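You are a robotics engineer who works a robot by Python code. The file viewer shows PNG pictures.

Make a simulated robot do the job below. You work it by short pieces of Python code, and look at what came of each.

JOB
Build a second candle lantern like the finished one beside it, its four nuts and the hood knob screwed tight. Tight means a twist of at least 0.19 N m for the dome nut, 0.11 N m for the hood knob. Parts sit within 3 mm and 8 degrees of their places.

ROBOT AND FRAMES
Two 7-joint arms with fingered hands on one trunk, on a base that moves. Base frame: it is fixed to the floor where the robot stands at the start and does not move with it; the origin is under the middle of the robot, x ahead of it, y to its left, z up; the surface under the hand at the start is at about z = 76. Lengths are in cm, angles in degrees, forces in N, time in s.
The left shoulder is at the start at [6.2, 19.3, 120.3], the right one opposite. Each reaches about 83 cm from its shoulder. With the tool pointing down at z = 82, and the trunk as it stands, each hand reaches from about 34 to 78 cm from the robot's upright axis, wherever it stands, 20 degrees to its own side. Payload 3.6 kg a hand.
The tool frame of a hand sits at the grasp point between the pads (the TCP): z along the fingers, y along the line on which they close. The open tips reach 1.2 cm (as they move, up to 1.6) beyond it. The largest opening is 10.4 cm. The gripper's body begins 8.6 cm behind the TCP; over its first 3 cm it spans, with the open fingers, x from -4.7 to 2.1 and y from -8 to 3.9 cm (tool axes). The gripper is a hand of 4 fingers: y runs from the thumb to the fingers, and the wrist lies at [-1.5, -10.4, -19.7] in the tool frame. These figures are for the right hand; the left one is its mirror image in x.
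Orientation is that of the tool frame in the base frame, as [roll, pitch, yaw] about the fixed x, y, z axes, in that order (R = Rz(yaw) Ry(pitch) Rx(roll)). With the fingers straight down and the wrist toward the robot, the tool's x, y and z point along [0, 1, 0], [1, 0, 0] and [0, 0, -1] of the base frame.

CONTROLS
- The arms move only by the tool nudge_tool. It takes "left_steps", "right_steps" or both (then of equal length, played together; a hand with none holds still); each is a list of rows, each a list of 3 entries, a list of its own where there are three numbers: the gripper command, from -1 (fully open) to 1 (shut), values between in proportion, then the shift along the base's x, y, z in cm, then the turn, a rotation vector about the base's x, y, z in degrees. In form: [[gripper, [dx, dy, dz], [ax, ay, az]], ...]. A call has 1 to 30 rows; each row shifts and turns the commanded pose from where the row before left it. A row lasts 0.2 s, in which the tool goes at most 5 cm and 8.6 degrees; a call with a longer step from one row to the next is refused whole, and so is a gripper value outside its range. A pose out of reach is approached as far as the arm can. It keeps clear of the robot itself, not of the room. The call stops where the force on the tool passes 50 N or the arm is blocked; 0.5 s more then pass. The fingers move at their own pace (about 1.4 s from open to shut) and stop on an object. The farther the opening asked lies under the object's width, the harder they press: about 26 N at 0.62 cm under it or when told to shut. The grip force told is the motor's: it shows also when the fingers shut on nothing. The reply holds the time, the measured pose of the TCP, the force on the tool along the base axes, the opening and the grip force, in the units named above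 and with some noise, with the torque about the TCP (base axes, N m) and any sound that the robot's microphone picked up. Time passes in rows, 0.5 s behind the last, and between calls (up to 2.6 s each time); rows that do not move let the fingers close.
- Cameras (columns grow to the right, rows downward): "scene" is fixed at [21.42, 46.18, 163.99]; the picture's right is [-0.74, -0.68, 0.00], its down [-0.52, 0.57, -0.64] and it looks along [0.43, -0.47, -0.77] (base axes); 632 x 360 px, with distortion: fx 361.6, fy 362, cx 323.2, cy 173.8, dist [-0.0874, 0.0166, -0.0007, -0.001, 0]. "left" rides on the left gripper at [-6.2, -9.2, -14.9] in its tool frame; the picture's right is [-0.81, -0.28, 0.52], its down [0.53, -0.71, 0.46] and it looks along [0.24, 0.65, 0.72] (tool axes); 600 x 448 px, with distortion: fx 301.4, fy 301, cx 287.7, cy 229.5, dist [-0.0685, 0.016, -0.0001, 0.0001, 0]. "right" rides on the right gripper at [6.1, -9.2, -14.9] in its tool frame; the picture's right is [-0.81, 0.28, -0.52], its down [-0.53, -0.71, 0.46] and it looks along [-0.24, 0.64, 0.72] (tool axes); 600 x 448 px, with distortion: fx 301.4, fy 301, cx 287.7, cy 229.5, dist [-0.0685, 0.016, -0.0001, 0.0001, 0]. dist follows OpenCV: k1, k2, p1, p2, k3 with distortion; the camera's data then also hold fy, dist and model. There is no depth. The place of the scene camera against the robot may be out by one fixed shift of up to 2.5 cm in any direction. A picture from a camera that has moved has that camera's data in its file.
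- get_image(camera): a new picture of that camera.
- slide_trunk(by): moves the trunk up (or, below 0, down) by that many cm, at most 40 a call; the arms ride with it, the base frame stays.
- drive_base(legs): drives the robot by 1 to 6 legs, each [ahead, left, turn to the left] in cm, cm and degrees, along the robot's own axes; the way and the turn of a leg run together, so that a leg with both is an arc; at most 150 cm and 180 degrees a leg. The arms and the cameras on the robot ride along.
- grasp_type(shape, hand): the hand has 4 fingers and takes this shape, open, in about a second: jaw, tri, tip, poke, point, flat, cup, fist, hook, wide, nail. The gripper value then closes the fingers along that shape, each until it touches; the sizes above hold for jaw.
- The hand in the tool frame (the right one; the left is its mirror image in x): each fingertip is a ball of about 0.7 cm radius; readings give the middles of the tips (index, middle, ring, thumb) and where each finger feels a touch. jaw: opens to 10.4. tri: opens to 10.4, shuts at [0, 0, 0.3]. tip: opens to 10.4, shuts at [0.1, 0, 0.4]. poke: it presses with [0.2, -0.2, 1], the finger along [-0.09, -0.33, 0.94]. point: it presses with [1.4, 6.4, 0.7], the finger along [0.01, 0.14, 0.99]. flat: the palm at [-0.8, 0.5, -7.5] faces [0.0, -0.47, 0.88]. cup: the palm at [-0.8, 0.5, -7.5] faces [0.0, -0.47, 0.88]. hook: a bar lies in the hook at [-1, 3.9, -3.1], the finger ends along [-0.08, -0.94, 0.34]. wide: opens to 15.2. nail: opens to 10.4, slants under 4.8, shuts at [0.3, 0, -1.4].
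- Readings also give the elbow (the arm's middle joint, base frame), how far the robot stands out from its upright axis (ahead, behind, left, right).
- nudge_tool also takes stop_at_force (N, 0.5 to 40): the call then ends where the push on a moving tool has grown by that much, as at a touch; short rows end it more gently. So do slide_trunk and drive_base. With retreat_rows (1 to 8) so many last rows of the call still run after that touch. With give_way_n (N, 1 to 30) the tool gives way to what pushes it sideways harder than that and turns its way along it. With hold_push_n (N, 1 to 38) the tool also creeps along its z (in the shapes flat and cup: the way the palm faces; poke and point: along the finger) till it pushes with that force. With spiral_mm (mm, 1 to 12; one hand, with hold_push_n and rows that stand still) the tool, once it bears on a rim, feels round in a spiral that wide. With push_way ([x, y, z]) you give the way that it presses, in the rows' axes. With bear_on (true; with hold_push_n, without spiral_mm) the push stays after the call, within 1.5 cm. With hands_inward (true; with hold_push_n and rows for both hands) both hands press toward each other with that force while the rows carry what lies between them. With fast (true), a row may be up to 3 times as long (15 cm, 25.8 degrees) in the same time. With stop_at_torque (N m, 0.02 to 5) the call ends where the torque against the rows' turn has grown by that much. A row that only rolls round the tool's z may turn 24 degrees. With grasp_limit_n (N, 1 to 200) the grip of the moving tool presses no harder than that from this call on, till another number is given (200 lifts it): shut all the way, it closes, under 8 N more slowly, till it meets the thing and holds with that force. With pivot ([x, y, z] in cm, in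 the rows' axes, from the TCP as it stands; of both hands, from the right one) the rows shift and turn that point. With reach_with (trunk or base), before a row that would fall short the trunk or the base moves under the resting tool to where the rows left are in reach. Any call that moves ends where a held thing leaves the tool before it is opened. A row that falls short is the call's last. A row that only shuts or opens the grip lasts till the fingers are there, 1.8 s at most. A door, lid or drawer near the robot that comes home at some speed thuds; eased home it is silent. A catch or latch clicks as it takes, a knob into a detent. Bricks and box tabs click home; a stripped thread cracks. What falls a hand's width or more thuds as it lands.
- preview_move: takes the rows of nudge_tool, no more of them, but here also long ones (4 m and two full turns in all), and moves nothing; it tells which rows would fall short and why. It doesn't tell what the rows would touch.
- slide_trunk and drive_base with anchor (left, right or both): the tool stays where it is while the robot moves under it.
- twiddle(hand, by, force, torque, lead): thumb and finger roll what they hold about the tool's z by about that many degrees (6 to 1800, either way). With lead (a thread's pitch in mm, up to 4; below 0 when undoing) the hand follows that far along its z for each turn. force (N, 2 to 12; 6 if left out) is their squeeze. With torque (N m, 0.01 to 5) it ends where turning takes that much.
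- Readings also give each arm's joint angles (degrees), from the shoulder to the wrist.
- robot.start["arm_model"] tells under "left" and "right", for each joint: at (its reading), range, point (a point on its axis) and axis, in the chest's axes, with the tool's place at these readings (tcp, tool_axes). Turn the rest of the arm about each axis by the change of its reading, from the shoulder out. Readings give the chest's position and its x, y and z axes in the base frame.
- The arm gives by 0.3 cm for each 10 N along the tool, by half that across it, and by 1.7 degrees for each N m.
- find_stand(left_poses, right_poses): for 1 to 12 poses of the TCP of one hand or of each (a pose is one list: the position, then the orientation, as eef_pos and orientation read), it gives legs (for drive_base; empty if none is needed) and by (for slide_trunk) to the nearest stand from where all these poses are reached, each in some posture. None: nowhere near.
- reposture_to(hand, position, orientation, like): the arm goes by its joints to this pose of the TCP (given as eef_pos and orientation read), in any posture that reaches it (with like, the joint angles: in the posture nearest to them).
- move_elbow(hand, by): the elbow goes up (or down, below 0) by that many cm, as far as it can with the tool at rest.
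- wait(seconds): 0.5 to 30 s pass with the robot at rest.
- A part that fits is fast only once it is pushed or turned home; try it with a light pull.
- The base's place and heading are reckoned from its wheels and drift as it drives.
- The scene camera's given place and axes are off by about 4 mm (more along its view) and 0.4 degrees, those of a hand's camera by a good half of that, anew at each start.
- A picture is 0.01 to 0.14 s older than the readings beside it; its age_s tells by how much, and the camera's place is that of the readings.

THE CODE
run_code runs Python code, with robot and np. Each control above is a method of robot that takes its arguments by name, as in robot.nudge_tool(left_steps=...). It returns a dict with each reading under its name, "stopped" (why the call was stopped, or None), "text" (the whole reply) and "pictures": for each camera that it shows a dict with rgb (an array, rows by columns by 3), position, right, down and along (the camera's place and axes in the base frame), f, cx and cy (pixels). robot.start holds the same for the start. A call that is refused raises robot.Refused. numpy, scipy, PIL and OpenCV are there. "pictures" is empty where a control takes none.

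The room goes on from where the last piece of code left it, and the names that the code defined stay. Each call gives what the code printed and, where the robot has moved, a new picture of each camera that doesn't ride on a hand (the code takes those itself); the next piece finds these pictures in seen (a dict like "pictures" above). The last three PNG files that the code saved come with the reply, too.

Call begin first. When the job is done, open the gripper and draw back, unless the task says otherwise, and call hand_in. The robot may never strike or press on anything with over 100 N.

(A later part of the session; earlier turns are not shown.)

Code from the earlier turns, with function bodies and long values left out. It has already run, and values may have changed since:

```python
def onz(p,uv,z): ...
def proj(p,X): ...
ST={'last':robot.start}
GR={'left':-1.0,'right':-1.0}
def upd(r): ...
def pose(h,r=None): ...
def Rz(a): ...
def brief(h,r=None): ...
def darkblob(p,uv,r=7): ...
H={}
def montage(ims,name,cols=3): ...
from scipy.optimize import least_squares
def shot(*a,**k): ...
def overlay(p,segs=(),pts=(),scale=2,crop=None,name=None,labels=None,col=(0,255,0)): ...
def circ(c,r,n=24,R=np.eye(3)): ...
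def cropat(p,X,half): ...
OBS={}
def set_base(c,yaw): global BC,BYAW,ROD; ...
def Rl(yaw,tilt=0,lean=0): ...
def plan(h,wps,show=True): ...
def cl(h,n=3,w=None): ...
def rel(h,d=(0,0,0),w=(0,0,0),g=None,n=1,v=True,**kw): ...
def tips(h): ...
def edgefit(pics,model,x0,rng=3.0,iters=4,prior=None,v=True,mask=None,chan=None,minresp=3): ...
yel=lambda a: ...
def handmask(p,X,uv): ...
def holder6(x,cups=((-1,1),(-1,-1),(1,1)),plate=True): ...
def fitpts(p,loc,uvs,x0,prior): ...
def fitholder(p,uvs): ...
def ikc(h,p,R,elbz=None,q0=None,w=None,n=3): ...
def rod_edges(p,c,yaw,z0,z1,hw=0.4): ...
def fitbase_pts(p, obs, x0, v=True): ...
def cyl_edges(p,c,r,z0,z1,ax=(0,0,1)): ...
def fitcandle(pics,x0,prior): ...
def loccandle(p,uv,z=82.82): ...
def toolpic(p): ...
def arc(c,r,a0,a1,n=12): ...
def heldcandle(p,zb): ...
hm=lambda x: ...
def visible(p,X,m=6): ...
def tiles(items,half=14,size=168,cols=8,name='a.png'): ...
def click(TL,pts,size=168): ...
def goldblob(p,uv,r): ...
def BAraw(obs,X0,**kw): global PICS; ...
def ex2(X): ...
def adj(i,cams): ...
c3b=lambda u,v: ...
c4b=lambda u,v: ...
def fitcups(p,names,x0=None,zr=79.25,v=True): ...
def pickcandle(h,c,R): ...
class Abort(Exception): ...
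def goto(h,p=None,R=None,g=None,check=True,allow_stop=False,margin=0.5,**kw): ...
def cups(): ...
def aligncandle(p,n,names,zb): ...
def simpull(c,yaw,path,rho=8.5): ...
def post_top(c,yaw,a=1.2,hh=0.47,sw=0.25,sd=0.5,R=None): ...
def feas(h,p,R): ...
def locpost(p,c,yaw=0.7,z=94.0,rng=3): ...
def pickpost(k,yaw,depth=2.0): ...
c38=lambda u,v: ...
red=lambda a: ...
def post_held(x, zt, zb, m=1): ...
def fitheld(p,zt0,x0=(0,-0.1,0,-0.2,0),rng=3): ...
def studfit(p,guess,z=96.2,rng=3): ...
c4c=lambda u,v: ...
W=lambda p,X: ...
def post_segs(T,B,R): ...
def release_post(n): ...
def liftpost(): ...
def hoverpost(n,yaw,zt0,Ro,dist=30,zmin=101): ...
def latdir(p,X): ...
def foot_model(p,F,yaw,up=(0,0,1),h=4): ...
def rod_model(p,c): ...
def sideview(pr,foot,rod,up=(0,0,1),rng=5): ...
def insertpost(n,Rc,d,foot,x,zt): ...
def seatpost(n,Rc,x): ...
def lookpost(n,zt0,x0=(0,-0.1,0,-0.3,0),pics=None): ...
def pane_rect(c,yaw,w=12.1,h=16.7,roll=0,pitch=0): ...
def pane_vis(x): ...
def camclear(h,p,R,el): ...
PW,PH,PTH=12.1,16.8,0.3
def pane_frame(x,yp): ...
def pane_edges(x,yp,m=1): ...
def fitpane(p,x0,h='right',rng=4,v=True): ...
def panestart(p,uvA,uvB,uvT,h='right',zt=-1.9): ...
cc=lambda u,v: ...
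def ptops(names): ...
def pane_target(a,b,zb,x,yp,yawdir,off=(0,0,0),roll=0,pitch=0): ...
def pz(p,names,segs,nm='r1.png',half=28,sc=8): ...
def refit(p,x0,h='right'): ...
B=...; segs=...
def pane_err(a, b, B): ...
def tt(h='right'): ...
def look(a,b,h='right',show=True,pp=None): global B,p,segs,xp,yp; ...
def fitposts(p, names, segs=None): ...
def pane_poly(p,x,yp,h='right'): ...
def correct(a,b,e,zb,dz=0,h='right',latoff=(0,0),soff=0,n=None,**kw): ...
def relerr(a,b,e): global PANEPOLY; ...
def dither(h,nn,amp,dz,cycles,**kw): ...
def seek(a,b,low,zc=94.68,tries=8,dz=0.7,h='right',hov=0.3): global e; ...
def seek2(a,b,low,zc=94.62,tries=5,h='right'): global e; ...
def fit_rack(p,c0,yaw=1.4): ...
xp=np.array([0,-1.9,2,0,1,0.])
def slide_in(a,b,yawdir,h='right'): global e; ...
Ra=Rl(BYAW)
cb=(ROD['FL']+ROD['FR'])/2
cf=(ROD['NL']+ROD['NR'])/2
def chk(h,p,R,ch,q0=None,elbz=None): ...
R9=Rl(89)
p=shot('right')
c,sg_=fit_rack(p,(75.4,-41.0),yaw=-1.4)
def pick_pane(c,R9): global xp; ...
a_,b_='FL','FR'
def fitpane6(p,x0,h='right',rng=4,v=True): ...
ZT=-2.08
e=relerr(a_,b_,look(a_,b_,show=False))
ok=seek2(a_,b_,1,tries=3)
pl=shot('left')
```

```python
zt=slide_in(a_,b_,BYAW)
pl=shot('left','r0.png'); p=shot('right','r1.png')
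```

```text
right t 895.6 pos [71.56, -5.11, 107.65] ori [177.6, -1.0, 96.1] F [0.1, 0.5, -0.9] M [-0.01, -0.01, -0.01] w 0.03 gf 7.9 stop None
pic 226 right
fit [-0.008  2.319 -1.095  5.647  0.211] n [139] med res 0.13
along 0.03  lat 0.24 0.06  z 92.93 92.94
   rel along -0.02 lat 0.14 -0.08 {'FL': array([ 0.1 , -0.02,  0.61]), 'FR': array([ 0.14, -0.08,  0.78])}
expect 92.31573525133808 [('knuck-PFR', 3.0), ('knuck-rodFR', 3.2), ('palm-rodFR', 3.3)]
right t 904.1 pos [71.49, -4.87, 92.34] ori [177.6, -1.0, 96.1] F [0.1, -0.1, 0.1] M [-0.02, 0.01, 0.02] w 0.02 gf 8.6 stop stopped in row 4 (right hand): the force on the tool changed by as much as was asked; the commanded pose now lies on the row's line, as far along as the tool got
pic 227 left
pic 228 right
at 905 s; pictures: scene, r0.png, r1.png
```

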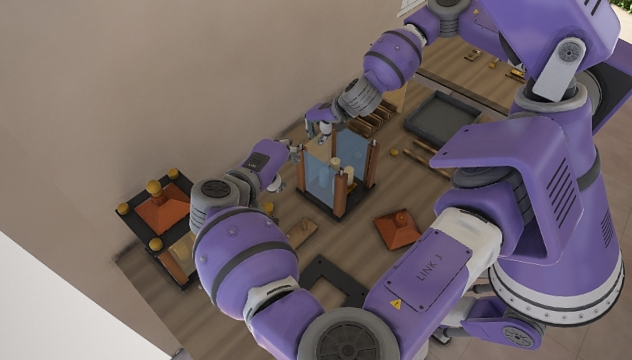

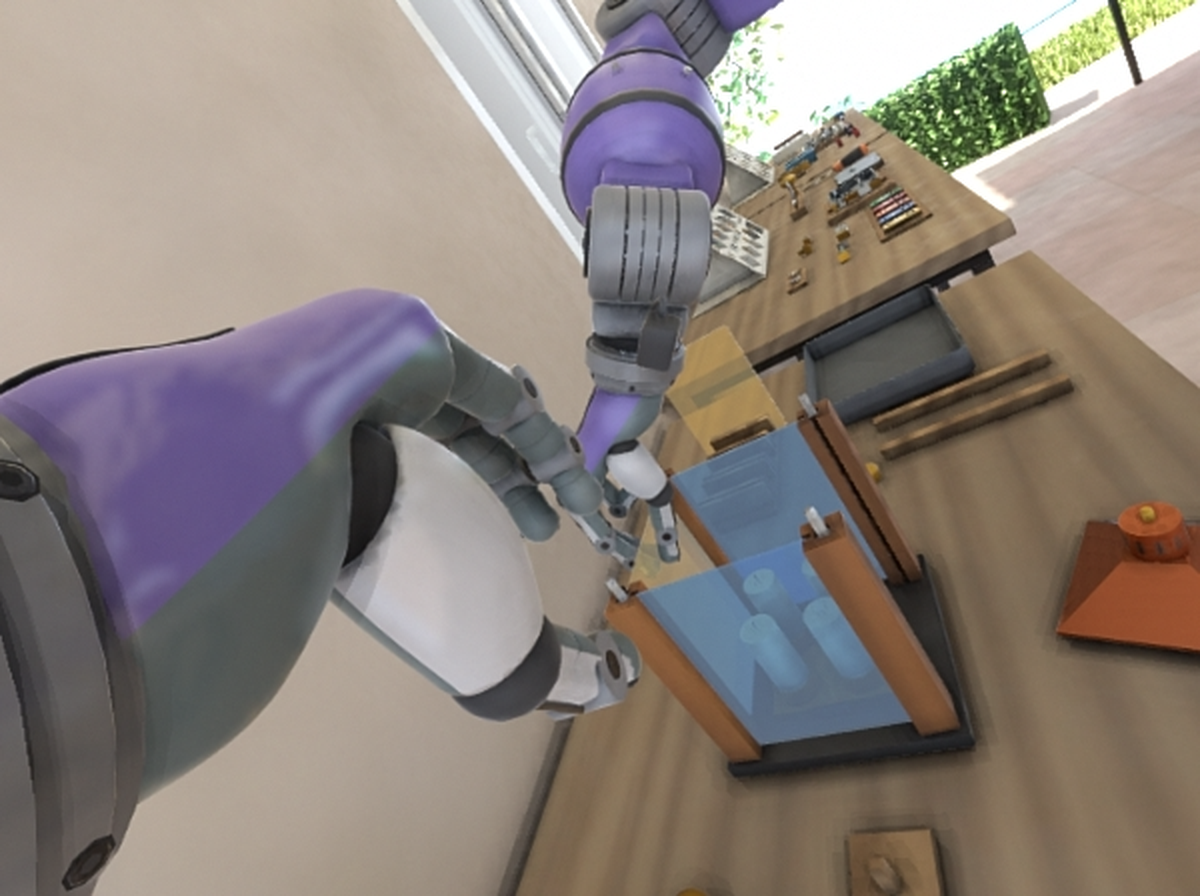

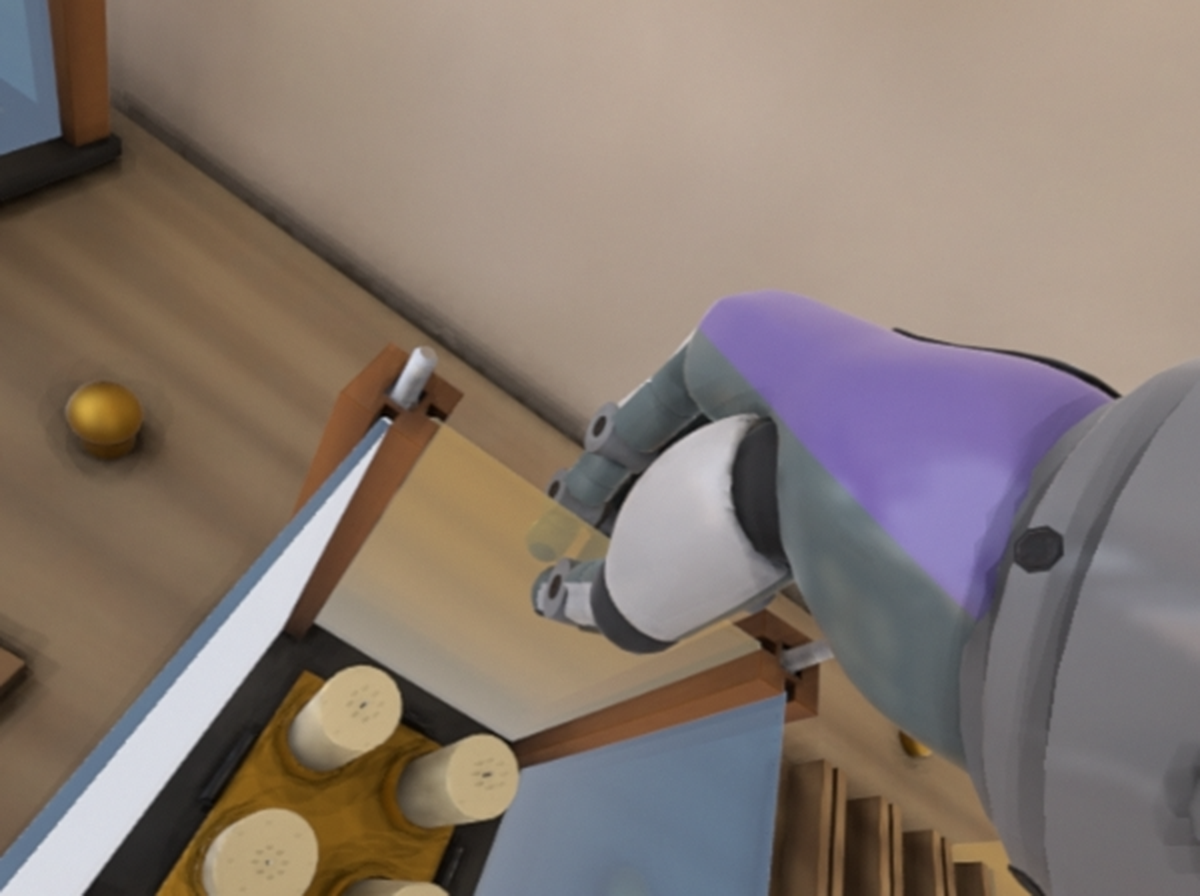

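```python
rel('right',g=0.45,n=3)
rel('right',(0,0,12),n=6,stop_at_force=6)
OBS['paneB']=(np.array([71.1,-11.5,76]),np.array([72,1.2,94.5]))
goto('right',(73,-25,106),Rl(45))
goto('right',(75.5,-47.1,104),R9)
goto('right',(75.5,-47.1,99.8),R9)
print(camclear('right',*pose('right'),np.array(ST['last']['right_elbow'])))
p=shot('right')
c,sg_=fit_rack(p,(75.5,-46.2),yaw=-1.2); print(c)
overlay(p,sg_,name='r0.png');
```

```text
right t 906.9 pos [71.47, -4.87, 92.34] ori [177.6, -1.0, 96.1] F [-0.1, -0.1, 0.0] M [0.0, 0.0, -0.01] w 2.83 gf 0.1 stop None
right t 912.1 pos [71.43, -5.03, 104.33] ori [177.6, -1.0, 96.1] F [-0.9, 0.2, -0.2] M [-0.01, -0.02, 0.01] w 2.83 gf 0.2 stop None
right t 914.3 pos [73.21, -25.07, 105.94] ori [179.8, 0.0, 135.0] F [-0.3, 0.9, -0.3] M [0.03, 0.0, 0.0] w 2.83 gf 0.0 stop None
right t 916.5 pos [75.68, -46.96, 104.27] ori [180.0, 0.0, 179.0] F [0.4, 0.2, 0.5] M [-0.02, -0.01, -0.02] w 2.83 gf 0.1 stop None
right t 917.7 pos [75.38, -47.0, 99.64] ori [-179.9, 0.0, 179.0] F [1.0, -0.3, -0.6] M [-0.05, 0.02, 0.0] w 2.83 gf 0.0 stop None
(7.3, 5.3)
pic 229 right
fit [ 0.214 -0.026  0.118 -0.473] n [105] med res 0.09
[ 75.71 -46.23]
at 918 s; pictures: scene, r0.png
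```

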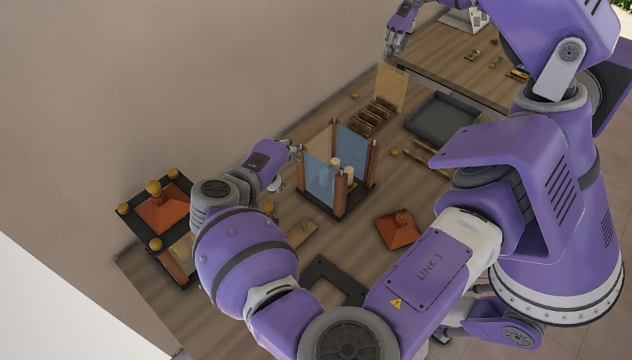

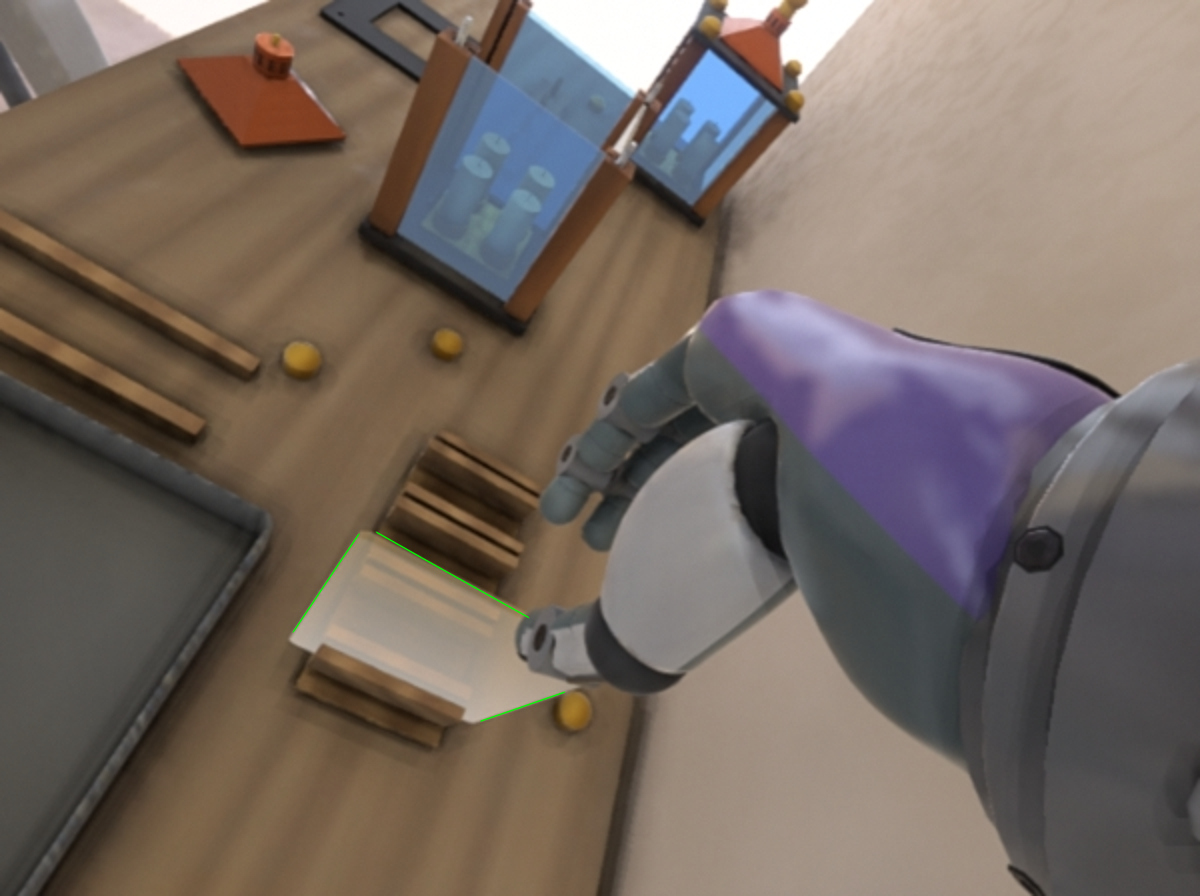

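```python
OBS['panes']=(np.array([71,-48.5,76.]),np.array([80,-28.5,80.5]))
pick_pane(c,R9)
plan('right',[((75.5,-44,113),R9),((68,-25,113),Rl(45)),((cf[0],cf[1],113),Ra),((cf[0],cf[1],92.4),Ra)])
goto('right',(75.5,-44,113),R9,step=2)
goto('right',(68,-25,113),Rl(45),step=2,astep=4)
goto('right',(cf[0],cf[1],113),Ra,step=2,astep=4)
a_,b_='NL','NR'
e=look(a_,b_,show=False)
overlay(p,segs+ptops(['NL','FL','FR','NR']),scale=2,name='r0.png');
```

```text
right t 919.4 pos [75.59, -46.08, 95.98] ori [-179.9, 0.0, 179.0] F [-0.3, -0.6, -0.1] M [-0.04, -0.02, 0.04] w 2.83 gf 0.0 stop None
right t 923.2 pos [75.74, -46.18, 91.46] ori [179.6, 0.4, 179.1] F [0.3, 0.2, 0.3] M [0.0, -0.01, -0.01] w 2.83 gf 0.1 stop None
right t 925.1 pos [75.73, -46.18, 91.45] ori [179.6, 0.4, 179.1] F [0.5, 0.4, -0.1] M [0.01, 0.02, 0.03] w 0.01 gf 7.9 stop None
right t 926.1 pos [75.73, -46.18, 91.45] ori [179.6, 0.4, 179.1] F [-1.2, 0.0, 0.0] M [0.01, 0.02, -0.01] w 0.01 gf 8.3 stop None
  tips [[0.84, 0.49, 0.42], [-0.87, 0.5, 0.41], [-2.5, -0.53, -6.51], [-0.06, -0.85, 0.24]] touch [[0.81, -0.06, 0.44], [-0.85, 0.01, 0.42], None, [-0.03, -0.27, 0.28]] sound []
right t 928.5 pos [75.81, -46.25, 96.6] ori [179.6, 0.5, 179.1] F [-0.2, -0.3, -1.0] M [-0.02, -0.01, 0.02] w 0.01 gf 8.2 stop None
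pic 230 right
fit [ 0.048  3.028 -1.036  1.369 -0.115] n [143] med res 0.08
along -42.14  lat -9.64 2.43  z 82.02 81.71
every row is in reach
right t 931.8 pos [75.44, -44.07, 113.09] ori [179.9, -0.4, 179.1] F [-0.1, 0.4, -1.2] M [0.0, -0.03, 0.0] w 0.01 gf 7.6 stop None
right t 935.1 pos [68.17, -24.73, 112.71] ori [-180.0, 0.3, 135.0] F [-0.7, 0.4, -0.9] M [-0.02, -0.01, 0.01] w 0.01 gf 7.8 stop None
right t 938.2 pos [57.97, -5.63, 113.02] ori [179.9, 0.0, 91.6] F [0.0, -0.4, -1.4] M [0.01, 0.02, 0.04] w 0.01 gf 7.9 stop None
pic 231 right
fit [ 0.036  3.606 -1.409  5.751  0.097] n [142] med res 0.11
along 0.54  lat -0.32 -1.44  z 98.15 98.51
at 939 s; pictures: scene, r0.png
```

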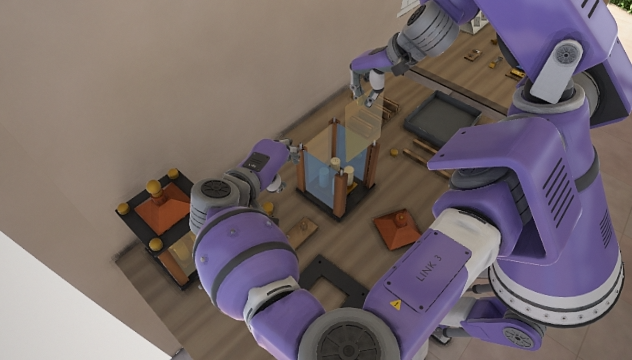

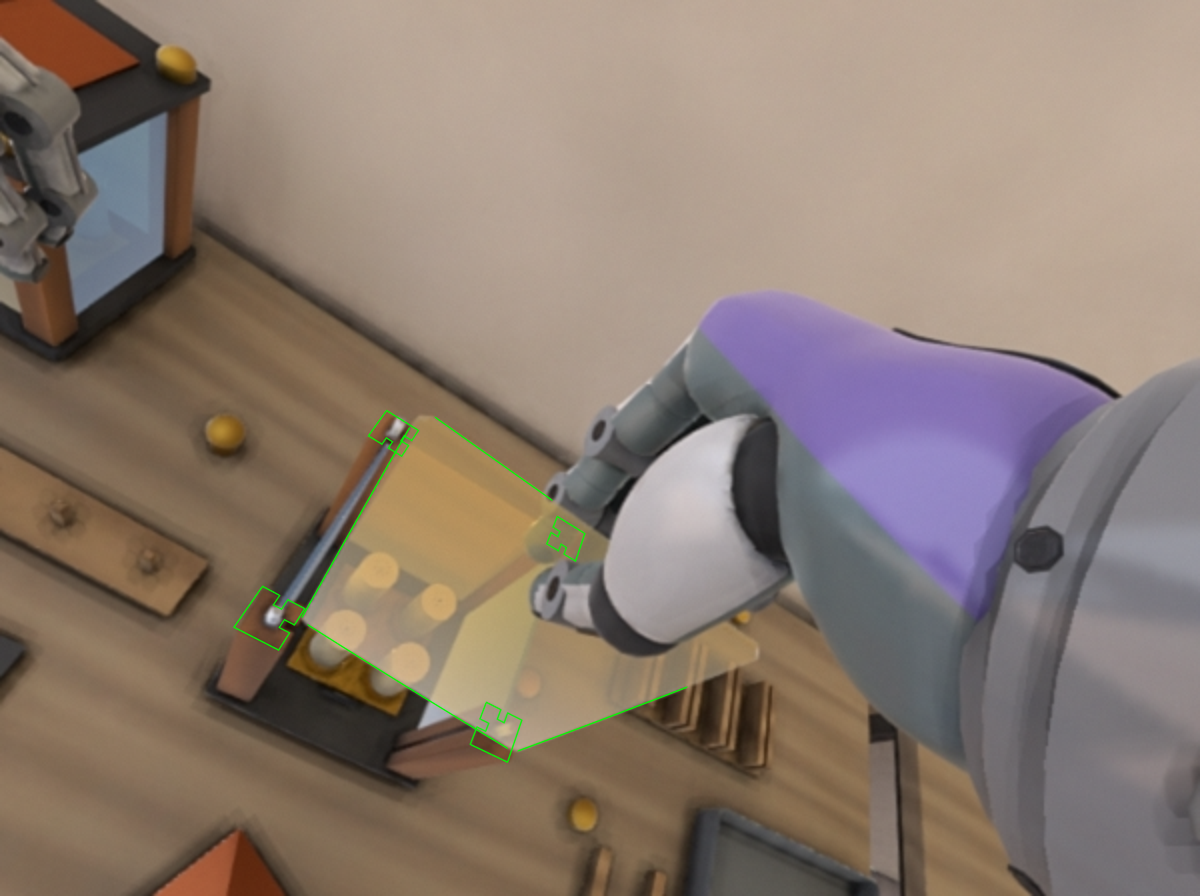

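```python
ZT=-2.15
e=relerr(a_,b_,e)
correct(a_,b_,e,96.7,dz=-0.7)
e=relerr(a_,b_,look(a_,b_,show=False))
correct(a_,b_,e,95.35,dz=-0.7)
e=relerr(a_,b_,look(a_,b_,show=False))
ok=seek(a_,b_,1,tries=5); print(ok)
if ok: ok=seek2(a_,b_,1,tries=4); print(ok)
pz(p,[a_,b_],segs); brief('right')
pl=shot('left')
overlay(pl,[],scale=6,crop=cropat(pl,(58,-5,95),80),name='r2.png');
```

```text
rel along 0.43 lat -0.28 -1.45 {'NL': array([-0.03, -0.14,  3.59]), 'NR': array([ 0.  , -0.09,  0.01])}
move [ 0.91 -0.77 -1.66] [5.06 0.11 5.52]
right t 940.7 pos [58.9, -6.37, 111.68] ori [179.7, -5.1, 96.7] F [0.0, -0.4, -1.7] M [-0.01, 0.01, -0.01] w 0.01 gf 8.2 stop None
pic 232 right
fit [ 0.045  3.846 -2.342  5.559 -0.068] n [133] med res 0.09
along 0.32  lat -0.20 -0.20  z 97.34 96.83
   rel along 0.13 lat -0.12 -0.16 {'NL': array([-0.08, -0.2 ,  3.18]), 'NR': array([-0.04, -0.19, -0.02])}
move [ 0.14 -0.1  -1.75] [0.91 0.02 0.2 ]
right t 942.3 pos [58.93, -6.44, 109.95] ori [179.7, -6.0, 96.9] F [-0.3, 0.6, -1.3] M [0.0, 0.01, 0.01] w 0.01 gf 8.2 stop None
pic 233 right
fit [ 0.117  2.935 -2.059  5.056 -0.148] n [141] med res 0.08
along -0.01  lat -0.16 -0.02  z 95.77 94.97
   rel along -0.15 lat -0.02 0.08 {'NL': array([-0.13, -0.16,  2.77]), 'NR': array([-0.1 , -0.14,  0.92])}
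TAP [-0.07 -0.11  0.  ] False
pic 234 right
fit [ 0.168  3.33  -1.899  5.373  0.232] n [134] med res 0.13
along -0.09  lat 0.12 0.17  z 94.82 94.00
   rel along -0.05 lat -0.05 -0.05 {'NL': array([0.17, 0.06, 3.07]), 'NR': array([0.22, 0.02, 0.46])}
IN
True
pic 235 right
fit [ 0.16   3.336 -1.958  5.386  0.226] n [134] med res 0.14
along -0.07  lat 0.13 0.17  z 94.82 94.01
   rel along -0.04 lat -0.04 -0.04 {'NL': array([0.17, 0.05, 3.09]), 'NR': array([0.21, 0.02, 0.58])}
TAP False
pic 236 right
fit [-0.069  3.083 -2.04   5.347  0.043] n [124] med res 0.07
along 0.09  lat 0.01 0.06  z 94.13 93.33
   rel along -0.09 lat 0.01 0.00 {'NL': array([ 0.  , -0.18,  2.66]), 'NR': array([ 0.06, -0.18,  0.73])}
BOTH IN
True
right t 948.4 pos [58.9, -6.38, 108.33] ori [179.8, -6.1, 96.8] F [0.2, 0.1, -0.4] M [-0.01, -0.04, 0.02] w 0.01 gf 7.7 stop None
pic 237 left
at 949 s; pictures: scene, r1.png, r2.png
```

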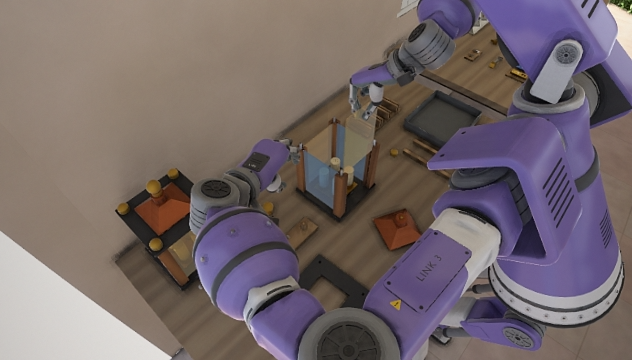

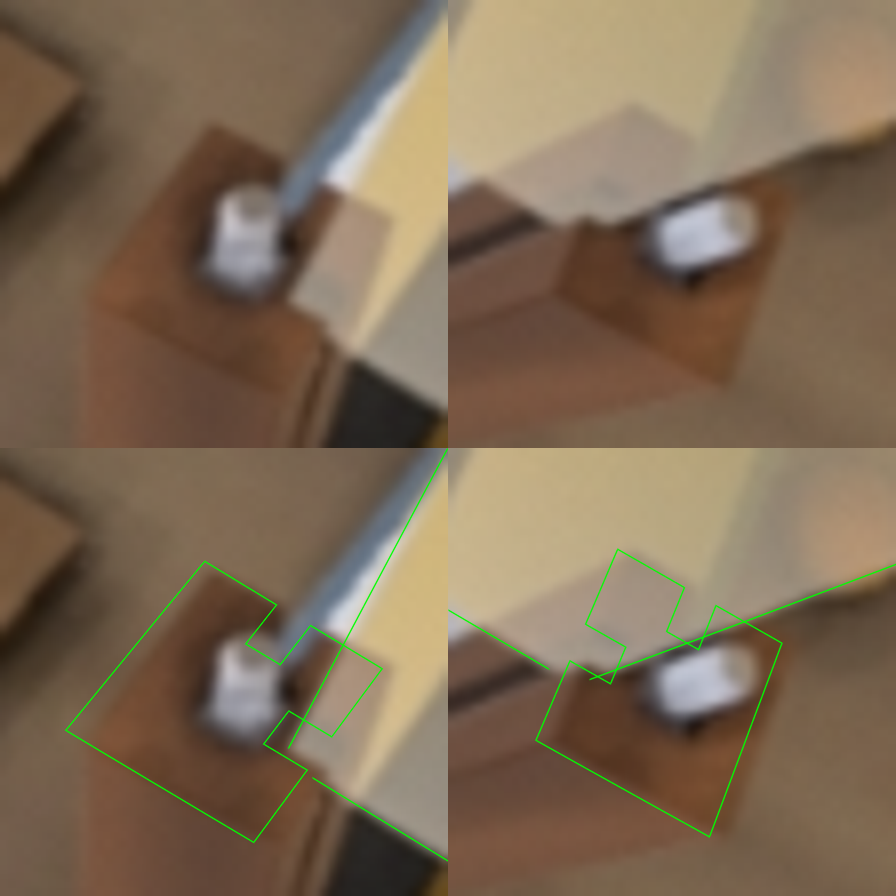

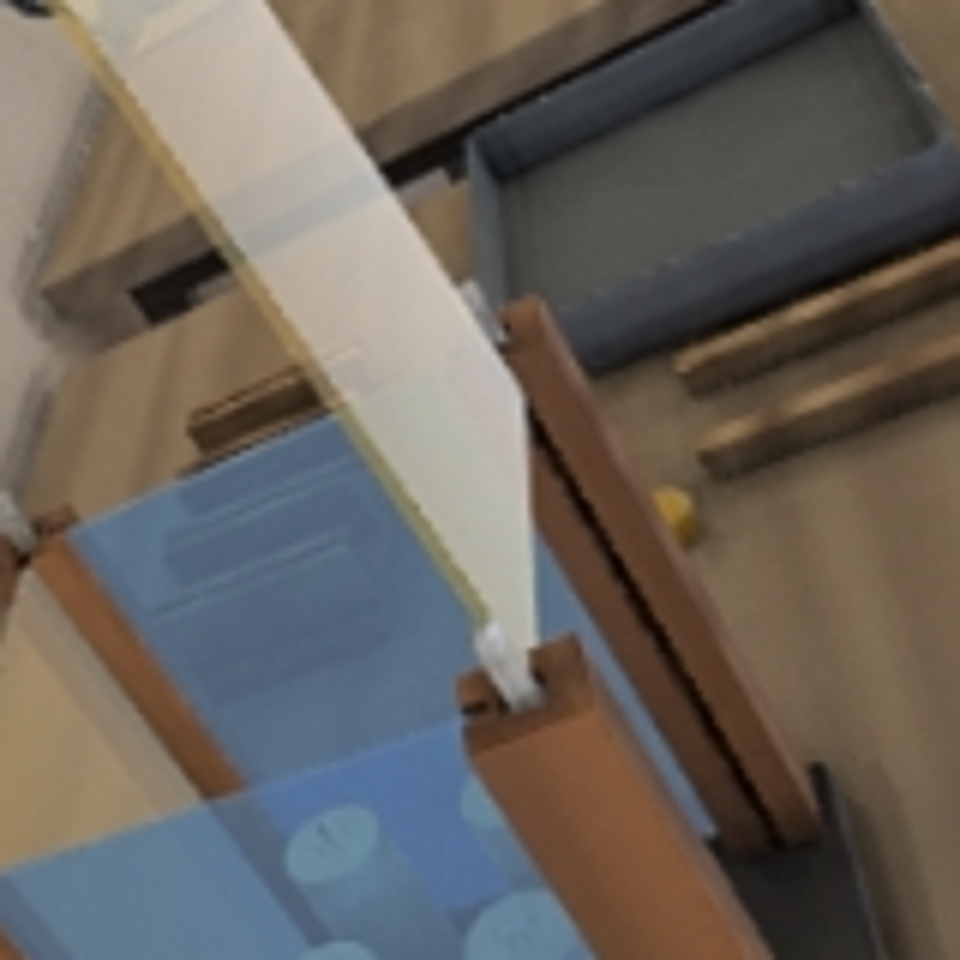

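```python
zt=slide_in(a_,b_,BYAW)
pl=shot('left','r0.png')
```

```text
right t 951.2 pos [57.99, -5.55, 107.65] ori [176.7, -2.0, 96.6] F [0.7, -0.2, -0.7] M [-0.01, 0.02, 0.0] w 0.01 gf 7.8 stop None
pic 238 right
fit [ 0.117  3.75  -1.881  5.643  0.052] n [130] med res 0.21
along 0.00  lat -0.09 -0.16  z 93.01 92.99
   rel along -0.10 lat 0.03 -0.13 {'NL': array([-0.12, -0.11,  2.41]), 'NR': array([-0.03, -0.09,  0.32])}
expect 92.25244359871769 [('knuck-PNR', 2.8), ('knuck-paneR', 3.0), ('palm-rodNR', 3.0)]
right t 959.6 pos [57.93, -5.47, 92.24] ori [176.7, -2.0, 96.6] F [0.4, 0.9, 0.6] M [-0.01, 0.01, 0.0] w 0.01 gf 7.9 stop stopped in row 4 (right hand): the force on the tool changed by as much as was asked; the commanded pose now lies on the row's line, as far along as the tool got
pic 239 left
at 960 s; pictures: scene, r0.png
```

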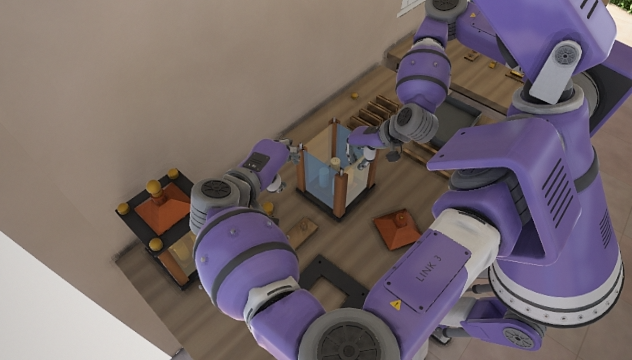

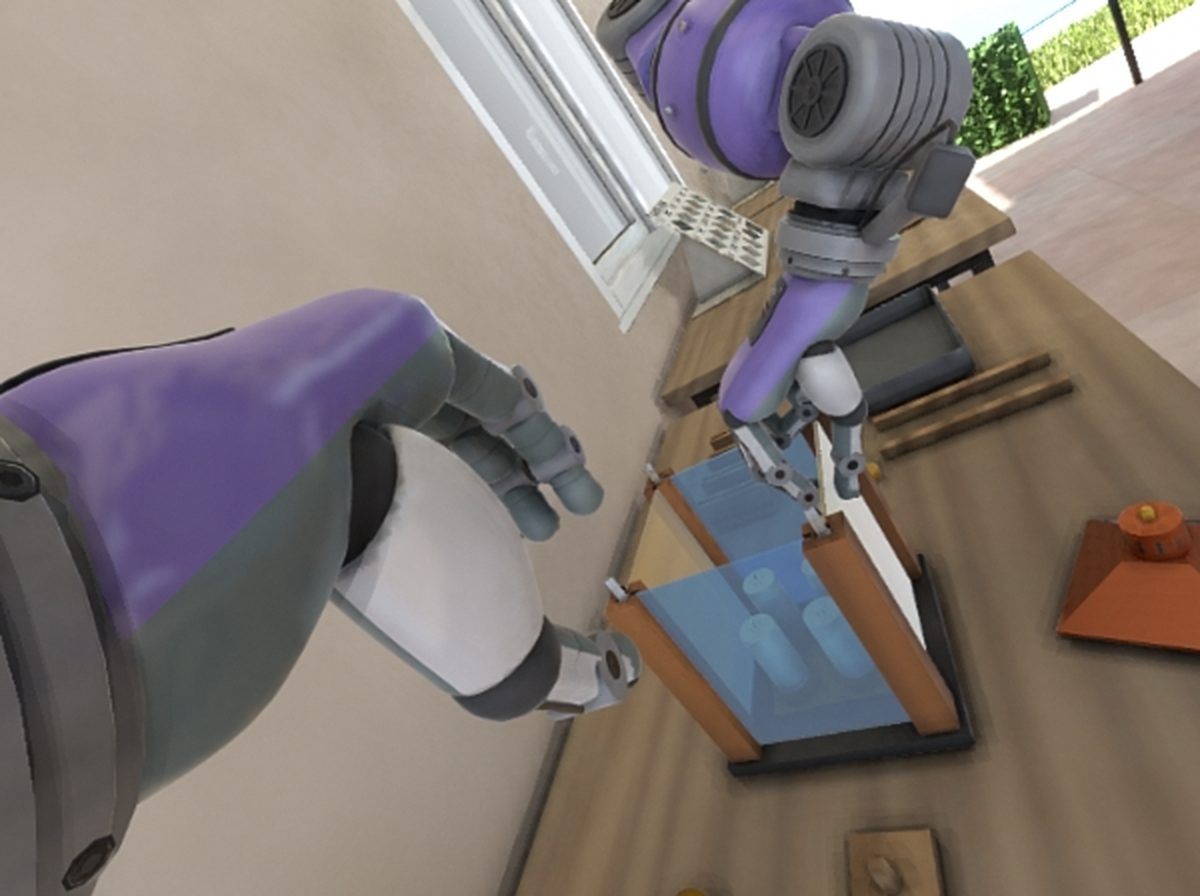

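```python
rel('right',g=0.45,n=3)
rel('right',(0,0,12),n=6,stop_at_force=6)
OBS['paneF']=(np.array([57.5,-11.8,76]),np.array([58.4,1.0,94.5]))
goto('right',(64,-24,106),Rl(45))
Rf=Rl(-86.6)
plan('left',[((52,28,104),Rl(-80,10)),((45,32,92),Rf),((44.4,28.2,77.2),Rf),((44.4,28.2,101),Rf),((64.6,0.9,101),Rl(-88.7)),((64.6,0.9,95.7),Rl(-88.7))])
goto('left',(52,28,104),Rl(-80,10))
goto('left',(47,33,90),Rf)
pl=shot('left','r0.png')
print(H)
```

```text
right t 961.8 pos [57.92, -5.47, 92.24] ori [176.7, -2.0, 96.6] F [0.7, 0.0, 0.4] M [-0.03, 0.01, -0.01] w 2.96 gf 0.0 stop None
right t 967.1 pos [57.88, -5.44, 104.19] ori [176.7, -2.0, 96.6] F [-0.3, 0.0, -0.2] M [0.0, -0.03, -0.01] w 2.96 gf 0.0 stop None
right t 969.3 pos [64.09, -23.91, 106.18] ori [-179.9, -0.2, 134.8] F [1.0, 0.7, -0.2] M [0.0, 0.01, 0.0] w 2.96 gf 0.1 stop None
every row is in reach
left t 971.1 pos [52.24, 27.85, 104.14] ori [170.0, -0.1, 10.2] F [0.3, -0.1, 0.2] M [0.01, 0.01, 0.0] w 4.07 gf 0.1 stop None
left t 972.9 pos [47.02, 33.18, 89.67] ori [180.0, 0.0, 3.3] F [0.7, 0.5, -0.7] M [-0.02, 0.01, 0.0] w 4.07 gf 0.1 stop None
pic 240 left
{'HFR': array([51.99, 15.45, 77.1 ]), 'HFL': array([51.27, 29.03, 77.18]), 'HNL': array([37.64, 28.21, 76.89]), 'HNR': array([38.46, 14.61, 76.96])}
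at 973 s; pictures: scene, r0.png
```

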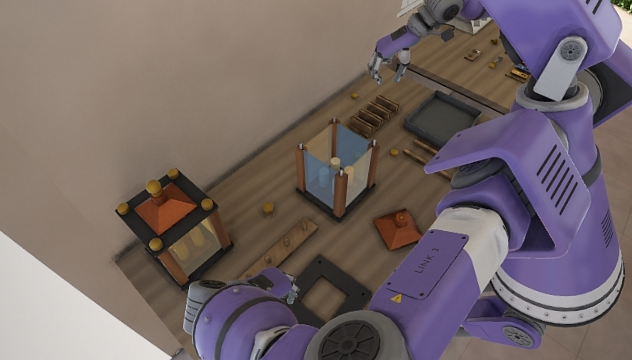

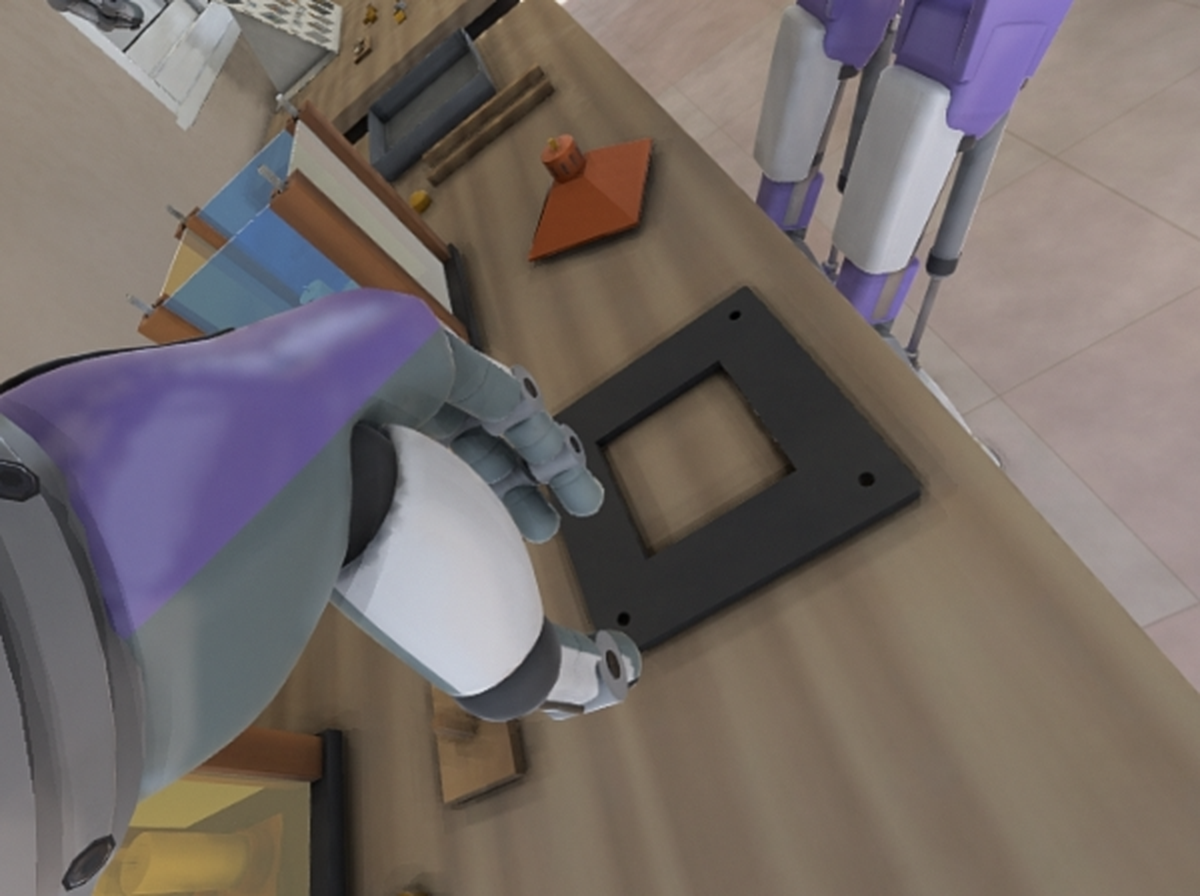

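```python
pA=pl
goto('left',(54,30,88),Rf)
pB=shot('left')
def frame_edges(c,R,a=8.5,b=3.85,t=1.0,cam=None,r=0.37):
    # c: centre of the top face
    out=[]
    f=lambda X:np.array(c)+np.array(X,float)@R.T
    cl_=None if cam is None else R.T@(cam-c)
    for k in range(4):
        Q_=Rz(90*k); g=lambda X:f(np.array(X,float)@Q_.T)
        cq=Q_.T@cl_
        # outer side at +x
        out.append(g([[a,-a+.6,-t],[a,a-.6,-t]]) if cq[0]>a else g([[a,-a+.6,0],[a,a-.6,0]]))
        out.append(g([[b,-b+.8,-t],[b,b-.8,-t]]) if cq[0]<b else g([[b,-b+.8,0],[b,b-.8,0]]))
        out.append(circ(g([6.8,6.8,0]),r,n=10,R=R))
    return out
def multi_fit(pics,model,x0,**k):
    pass
res=[]
for p_ in (pA,pB):
    x=np.array([44.8,22,77,3.4,8.5,3.85,1.0,0.37])
    for rg in (7,3):
        x=edgefit([p_],lambda x:frame_edges(x[:3],Rz(x[3]),x[4],x[5],x[6],p_['position'],x[7]),x,rng=rg,iters=5,prior=[1,1,.5,3,.3,.3,.4,.1],mask=handmask,minresp=2)
    res.append(x)
overlay(pB,frame_edges(x[:3],Rz(x[3]),x[4],x[5],x[6],pB['position'],x[7]),name='r0.png',scale=4,crop=(300,100,600,400));
```

```text
left t 974.8 pos [53.76, 30.16, 88.09] ori [180.0, 0.0, 3.3] F [-0.8, 0.0, 0.2] M [-0.01, 0.0, -0.03] w 4.07 gf 0.0 stop None
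pic 241 left
fit [44.512 21.964 76.665  3.799  8.55   4.17   1.533  0.355] n [227] med res 0.15
fit [44.512 21.962 76.663  3.794  8.55   4.171  1.536  0.355] n [230] med res 0.14
fit [44.628 22.081 76.66   3.8    8.621  3.914  1.132  0.261] n [275] med res 0.13
fit [44.628 22.083 76.664  3.797  8.621  3.914  1.135  0.268] n [282] med res 0.14
at 975 s; pictures: scene, r0.png
```

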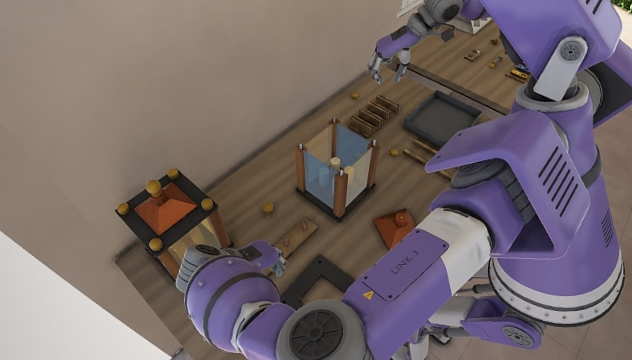

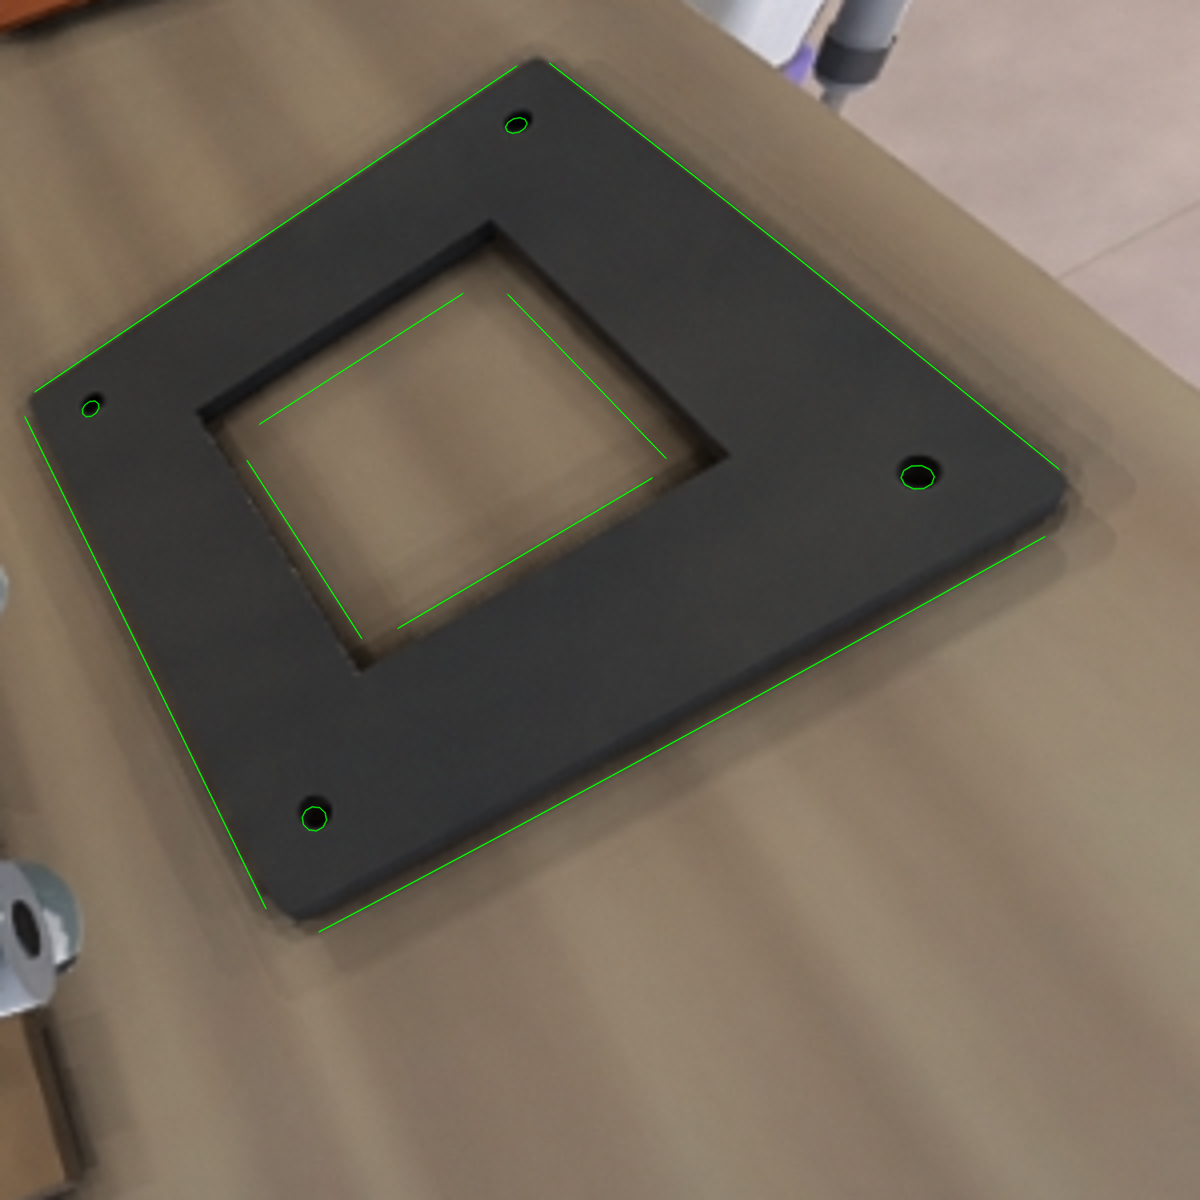

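```python
c4=lambda u,v,s=4,o=(300,100):np.array([(u+.5)/s-.5+o[0],(v+.5)/s-.5+o[1]])
hs=[darkblob(pB,c4(*q),r=9) for q in [(92,406),(517,122),(918,473),(315,814)]]; print(hs)
HP=np.array([[6.8,-6.8,0],[-6.8,-6.8,0],[-6.8,6.8,0],[6.8,6.8,0]])
s=least_squares(lambda x:(proj(pB,x[:3]+HP@Rz(x[3]).T)-np.array(hs)).ravel(),[44.6,22,76.7,3.8]); print(s.x,s.fun)
FC=s.x[:3].copy();FY=s.x[3]
loc=lambda uv,z=None:(onz(pB,uv,FC[2] if z is None else z)-FC)@Rz(FY)
for q in [(195,412),(493,221),(730,455),(358,675),(700,707),(150,660),(800,262),(300,212)]: print(q,loc(c4(*q)))
for t in (0.5,0.6,0.8,1.0): print(t,loc(c4(493,243),FC[2]-t),loc(c4(700,724),FC[2]-t))
for q in [(896,473),(941,473)]: print(loc(c4(*q)))
overlay(pB,[],scale=10,crop=(470,180,580,290),name='r1.png');
```

```text
[array([322.7 , 200.32]), array([429.18, 129.84]), array([529.47, 217.47]), array([378.41, 302.49])]
[44.52 21.99 76.68  3.64] [ 0.03  0.09  0.08 -0.13 -0.09 -0.02  0.01  0.06]
(195, 412) [ 4.48 -4.45  0.  ]
(493, 221) [-4.48 -4.38  0.  ]
(730, 455) [-4.48  4.47  0.  ]
(358, 675) [4.5  4.53 0.  ]
(700, 707) [-0.77  8.72  0.  ]
(150, 660) [8.6  1.43 0.  ]
(800, 262) [-8.47  1.38  0.  ]
(300, 212) [-0.98 -8.51  0.  ]
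0.5 [-4.24 -4.17 -0.5 ] [-0.65  8.85 -0.5 ]
0.6 [-4.27 -4.25 -0.6 ] [-0.67  8.82 -0.6 ]
0.8 [-4.33 -4.41 -0.8 ] [-0.7   8.76 -0.8 ]
1.0 [-4.39 -4.57 -1.  ] [-0.73  8.7  -1.  ]
[-6.48  6.6   0.  ]
[-7.05  7.05  0.  ]
at 975 s; pictures: r1.png
```

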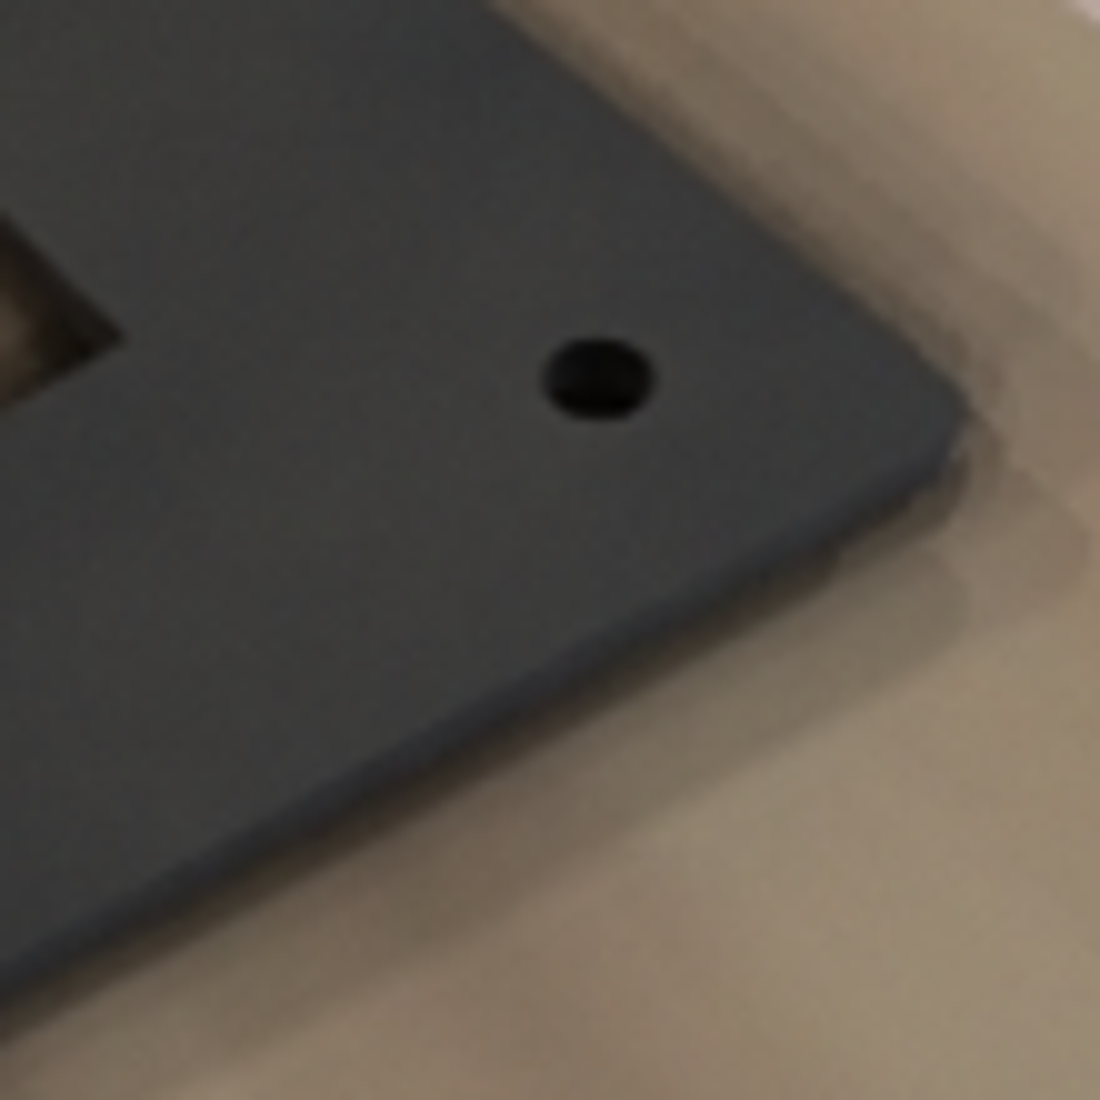

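```python
r=upd(robot.grasp_type(shape='nail',hand='left')); GR['left']=-1
print(r['text'][:600])
ims=[]
for g in (-0.1,0.08,0.25):
    rel('left',g=g,n=1,v=False); rel('left',n=2); tips('left')
    pl=shot('left'); ims.append(overlay(pl,[],scale=2.5,crop=(160,160,360,400)))
montage(ims,'r0.png')
```

```text
time_s: 976.2
left_eef_pos: [53.76, 30.16, 88.1]
left_orientation: [180.0, 0.0, 3.3]
left_contact_force: [-0.2, 0.1, 0.8]
left_moment: [0.03, 0.01, -0.01]
left_gripper_width: 10.42
left_finger_force: 0.1
left_shape: nail
left_fingertips: [[-0.07, 5.84, 0.23], [0.9, -0.46, -4.39], [2.5, -0.72, -5.51], [-0.06, -5.84, 0.22]]
left_joint angles: [62.2, 88.8, -65.6, 89.9, 129.7, -66.6, -103.0]
left_elbow: [28.8, 38.26, 120.59]
right_eef_pos: [64.09, -23.91, 106.18]
right_orientation: [-179.9, -0.2, 134.8]
right_contact_force: [0.5, -0.9, 0.5]
right_moment: [0.0, 0.03, 0.05]
right_gripper_width: 2.96
left t 978.2 pos [53.76, 30.16, 88.1] ori [180.0, 0.0, 3.3] F [0.3, 0.3, 0.2] M [-0.02, 0.01, 0.0] w 5.69 gf 0.1 stop None
  tips [[0.02, 3.49, -0.72], [0.95, -0.47, -4.72], [2.5, -0.72, -5.51], [-0.02, -3.58, -0.76]] touch None sound []
pic 242 left
left t 980.6 pos [53.76, 30.16, 88.1] ori [180.0, 0.0, 3.3] F [0.0, -0.4, -0.2] M [-0.03, -0.01, 0.02] w 4.8 gf 0.1 stop None
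  tips [[-0.11, 3.01, -1.41], [0.95, -0.47, -4.72], [2.46, -0.68, -5.36], [-0.08, -3.09, -1.41]] touch None sound []
pic 243 left
left t 982.6 pos [53.76, 30.16, 88.1] ori [180.0, 0.0, 3.3] F [-0.1, -0.2, -0.5] M [0.0, 0.0, 0.05] w 4.03 gf 0.0 stop None
  tips [[-0.11, 2.67, -1.43], [0.95, -0.47, -4.72], [2.46, -0.68, -5.36], [-0.08, -2.87, -1.51]] touch None sound []
pic 244 left
at 983 s; pictures: scene, r0.png
```

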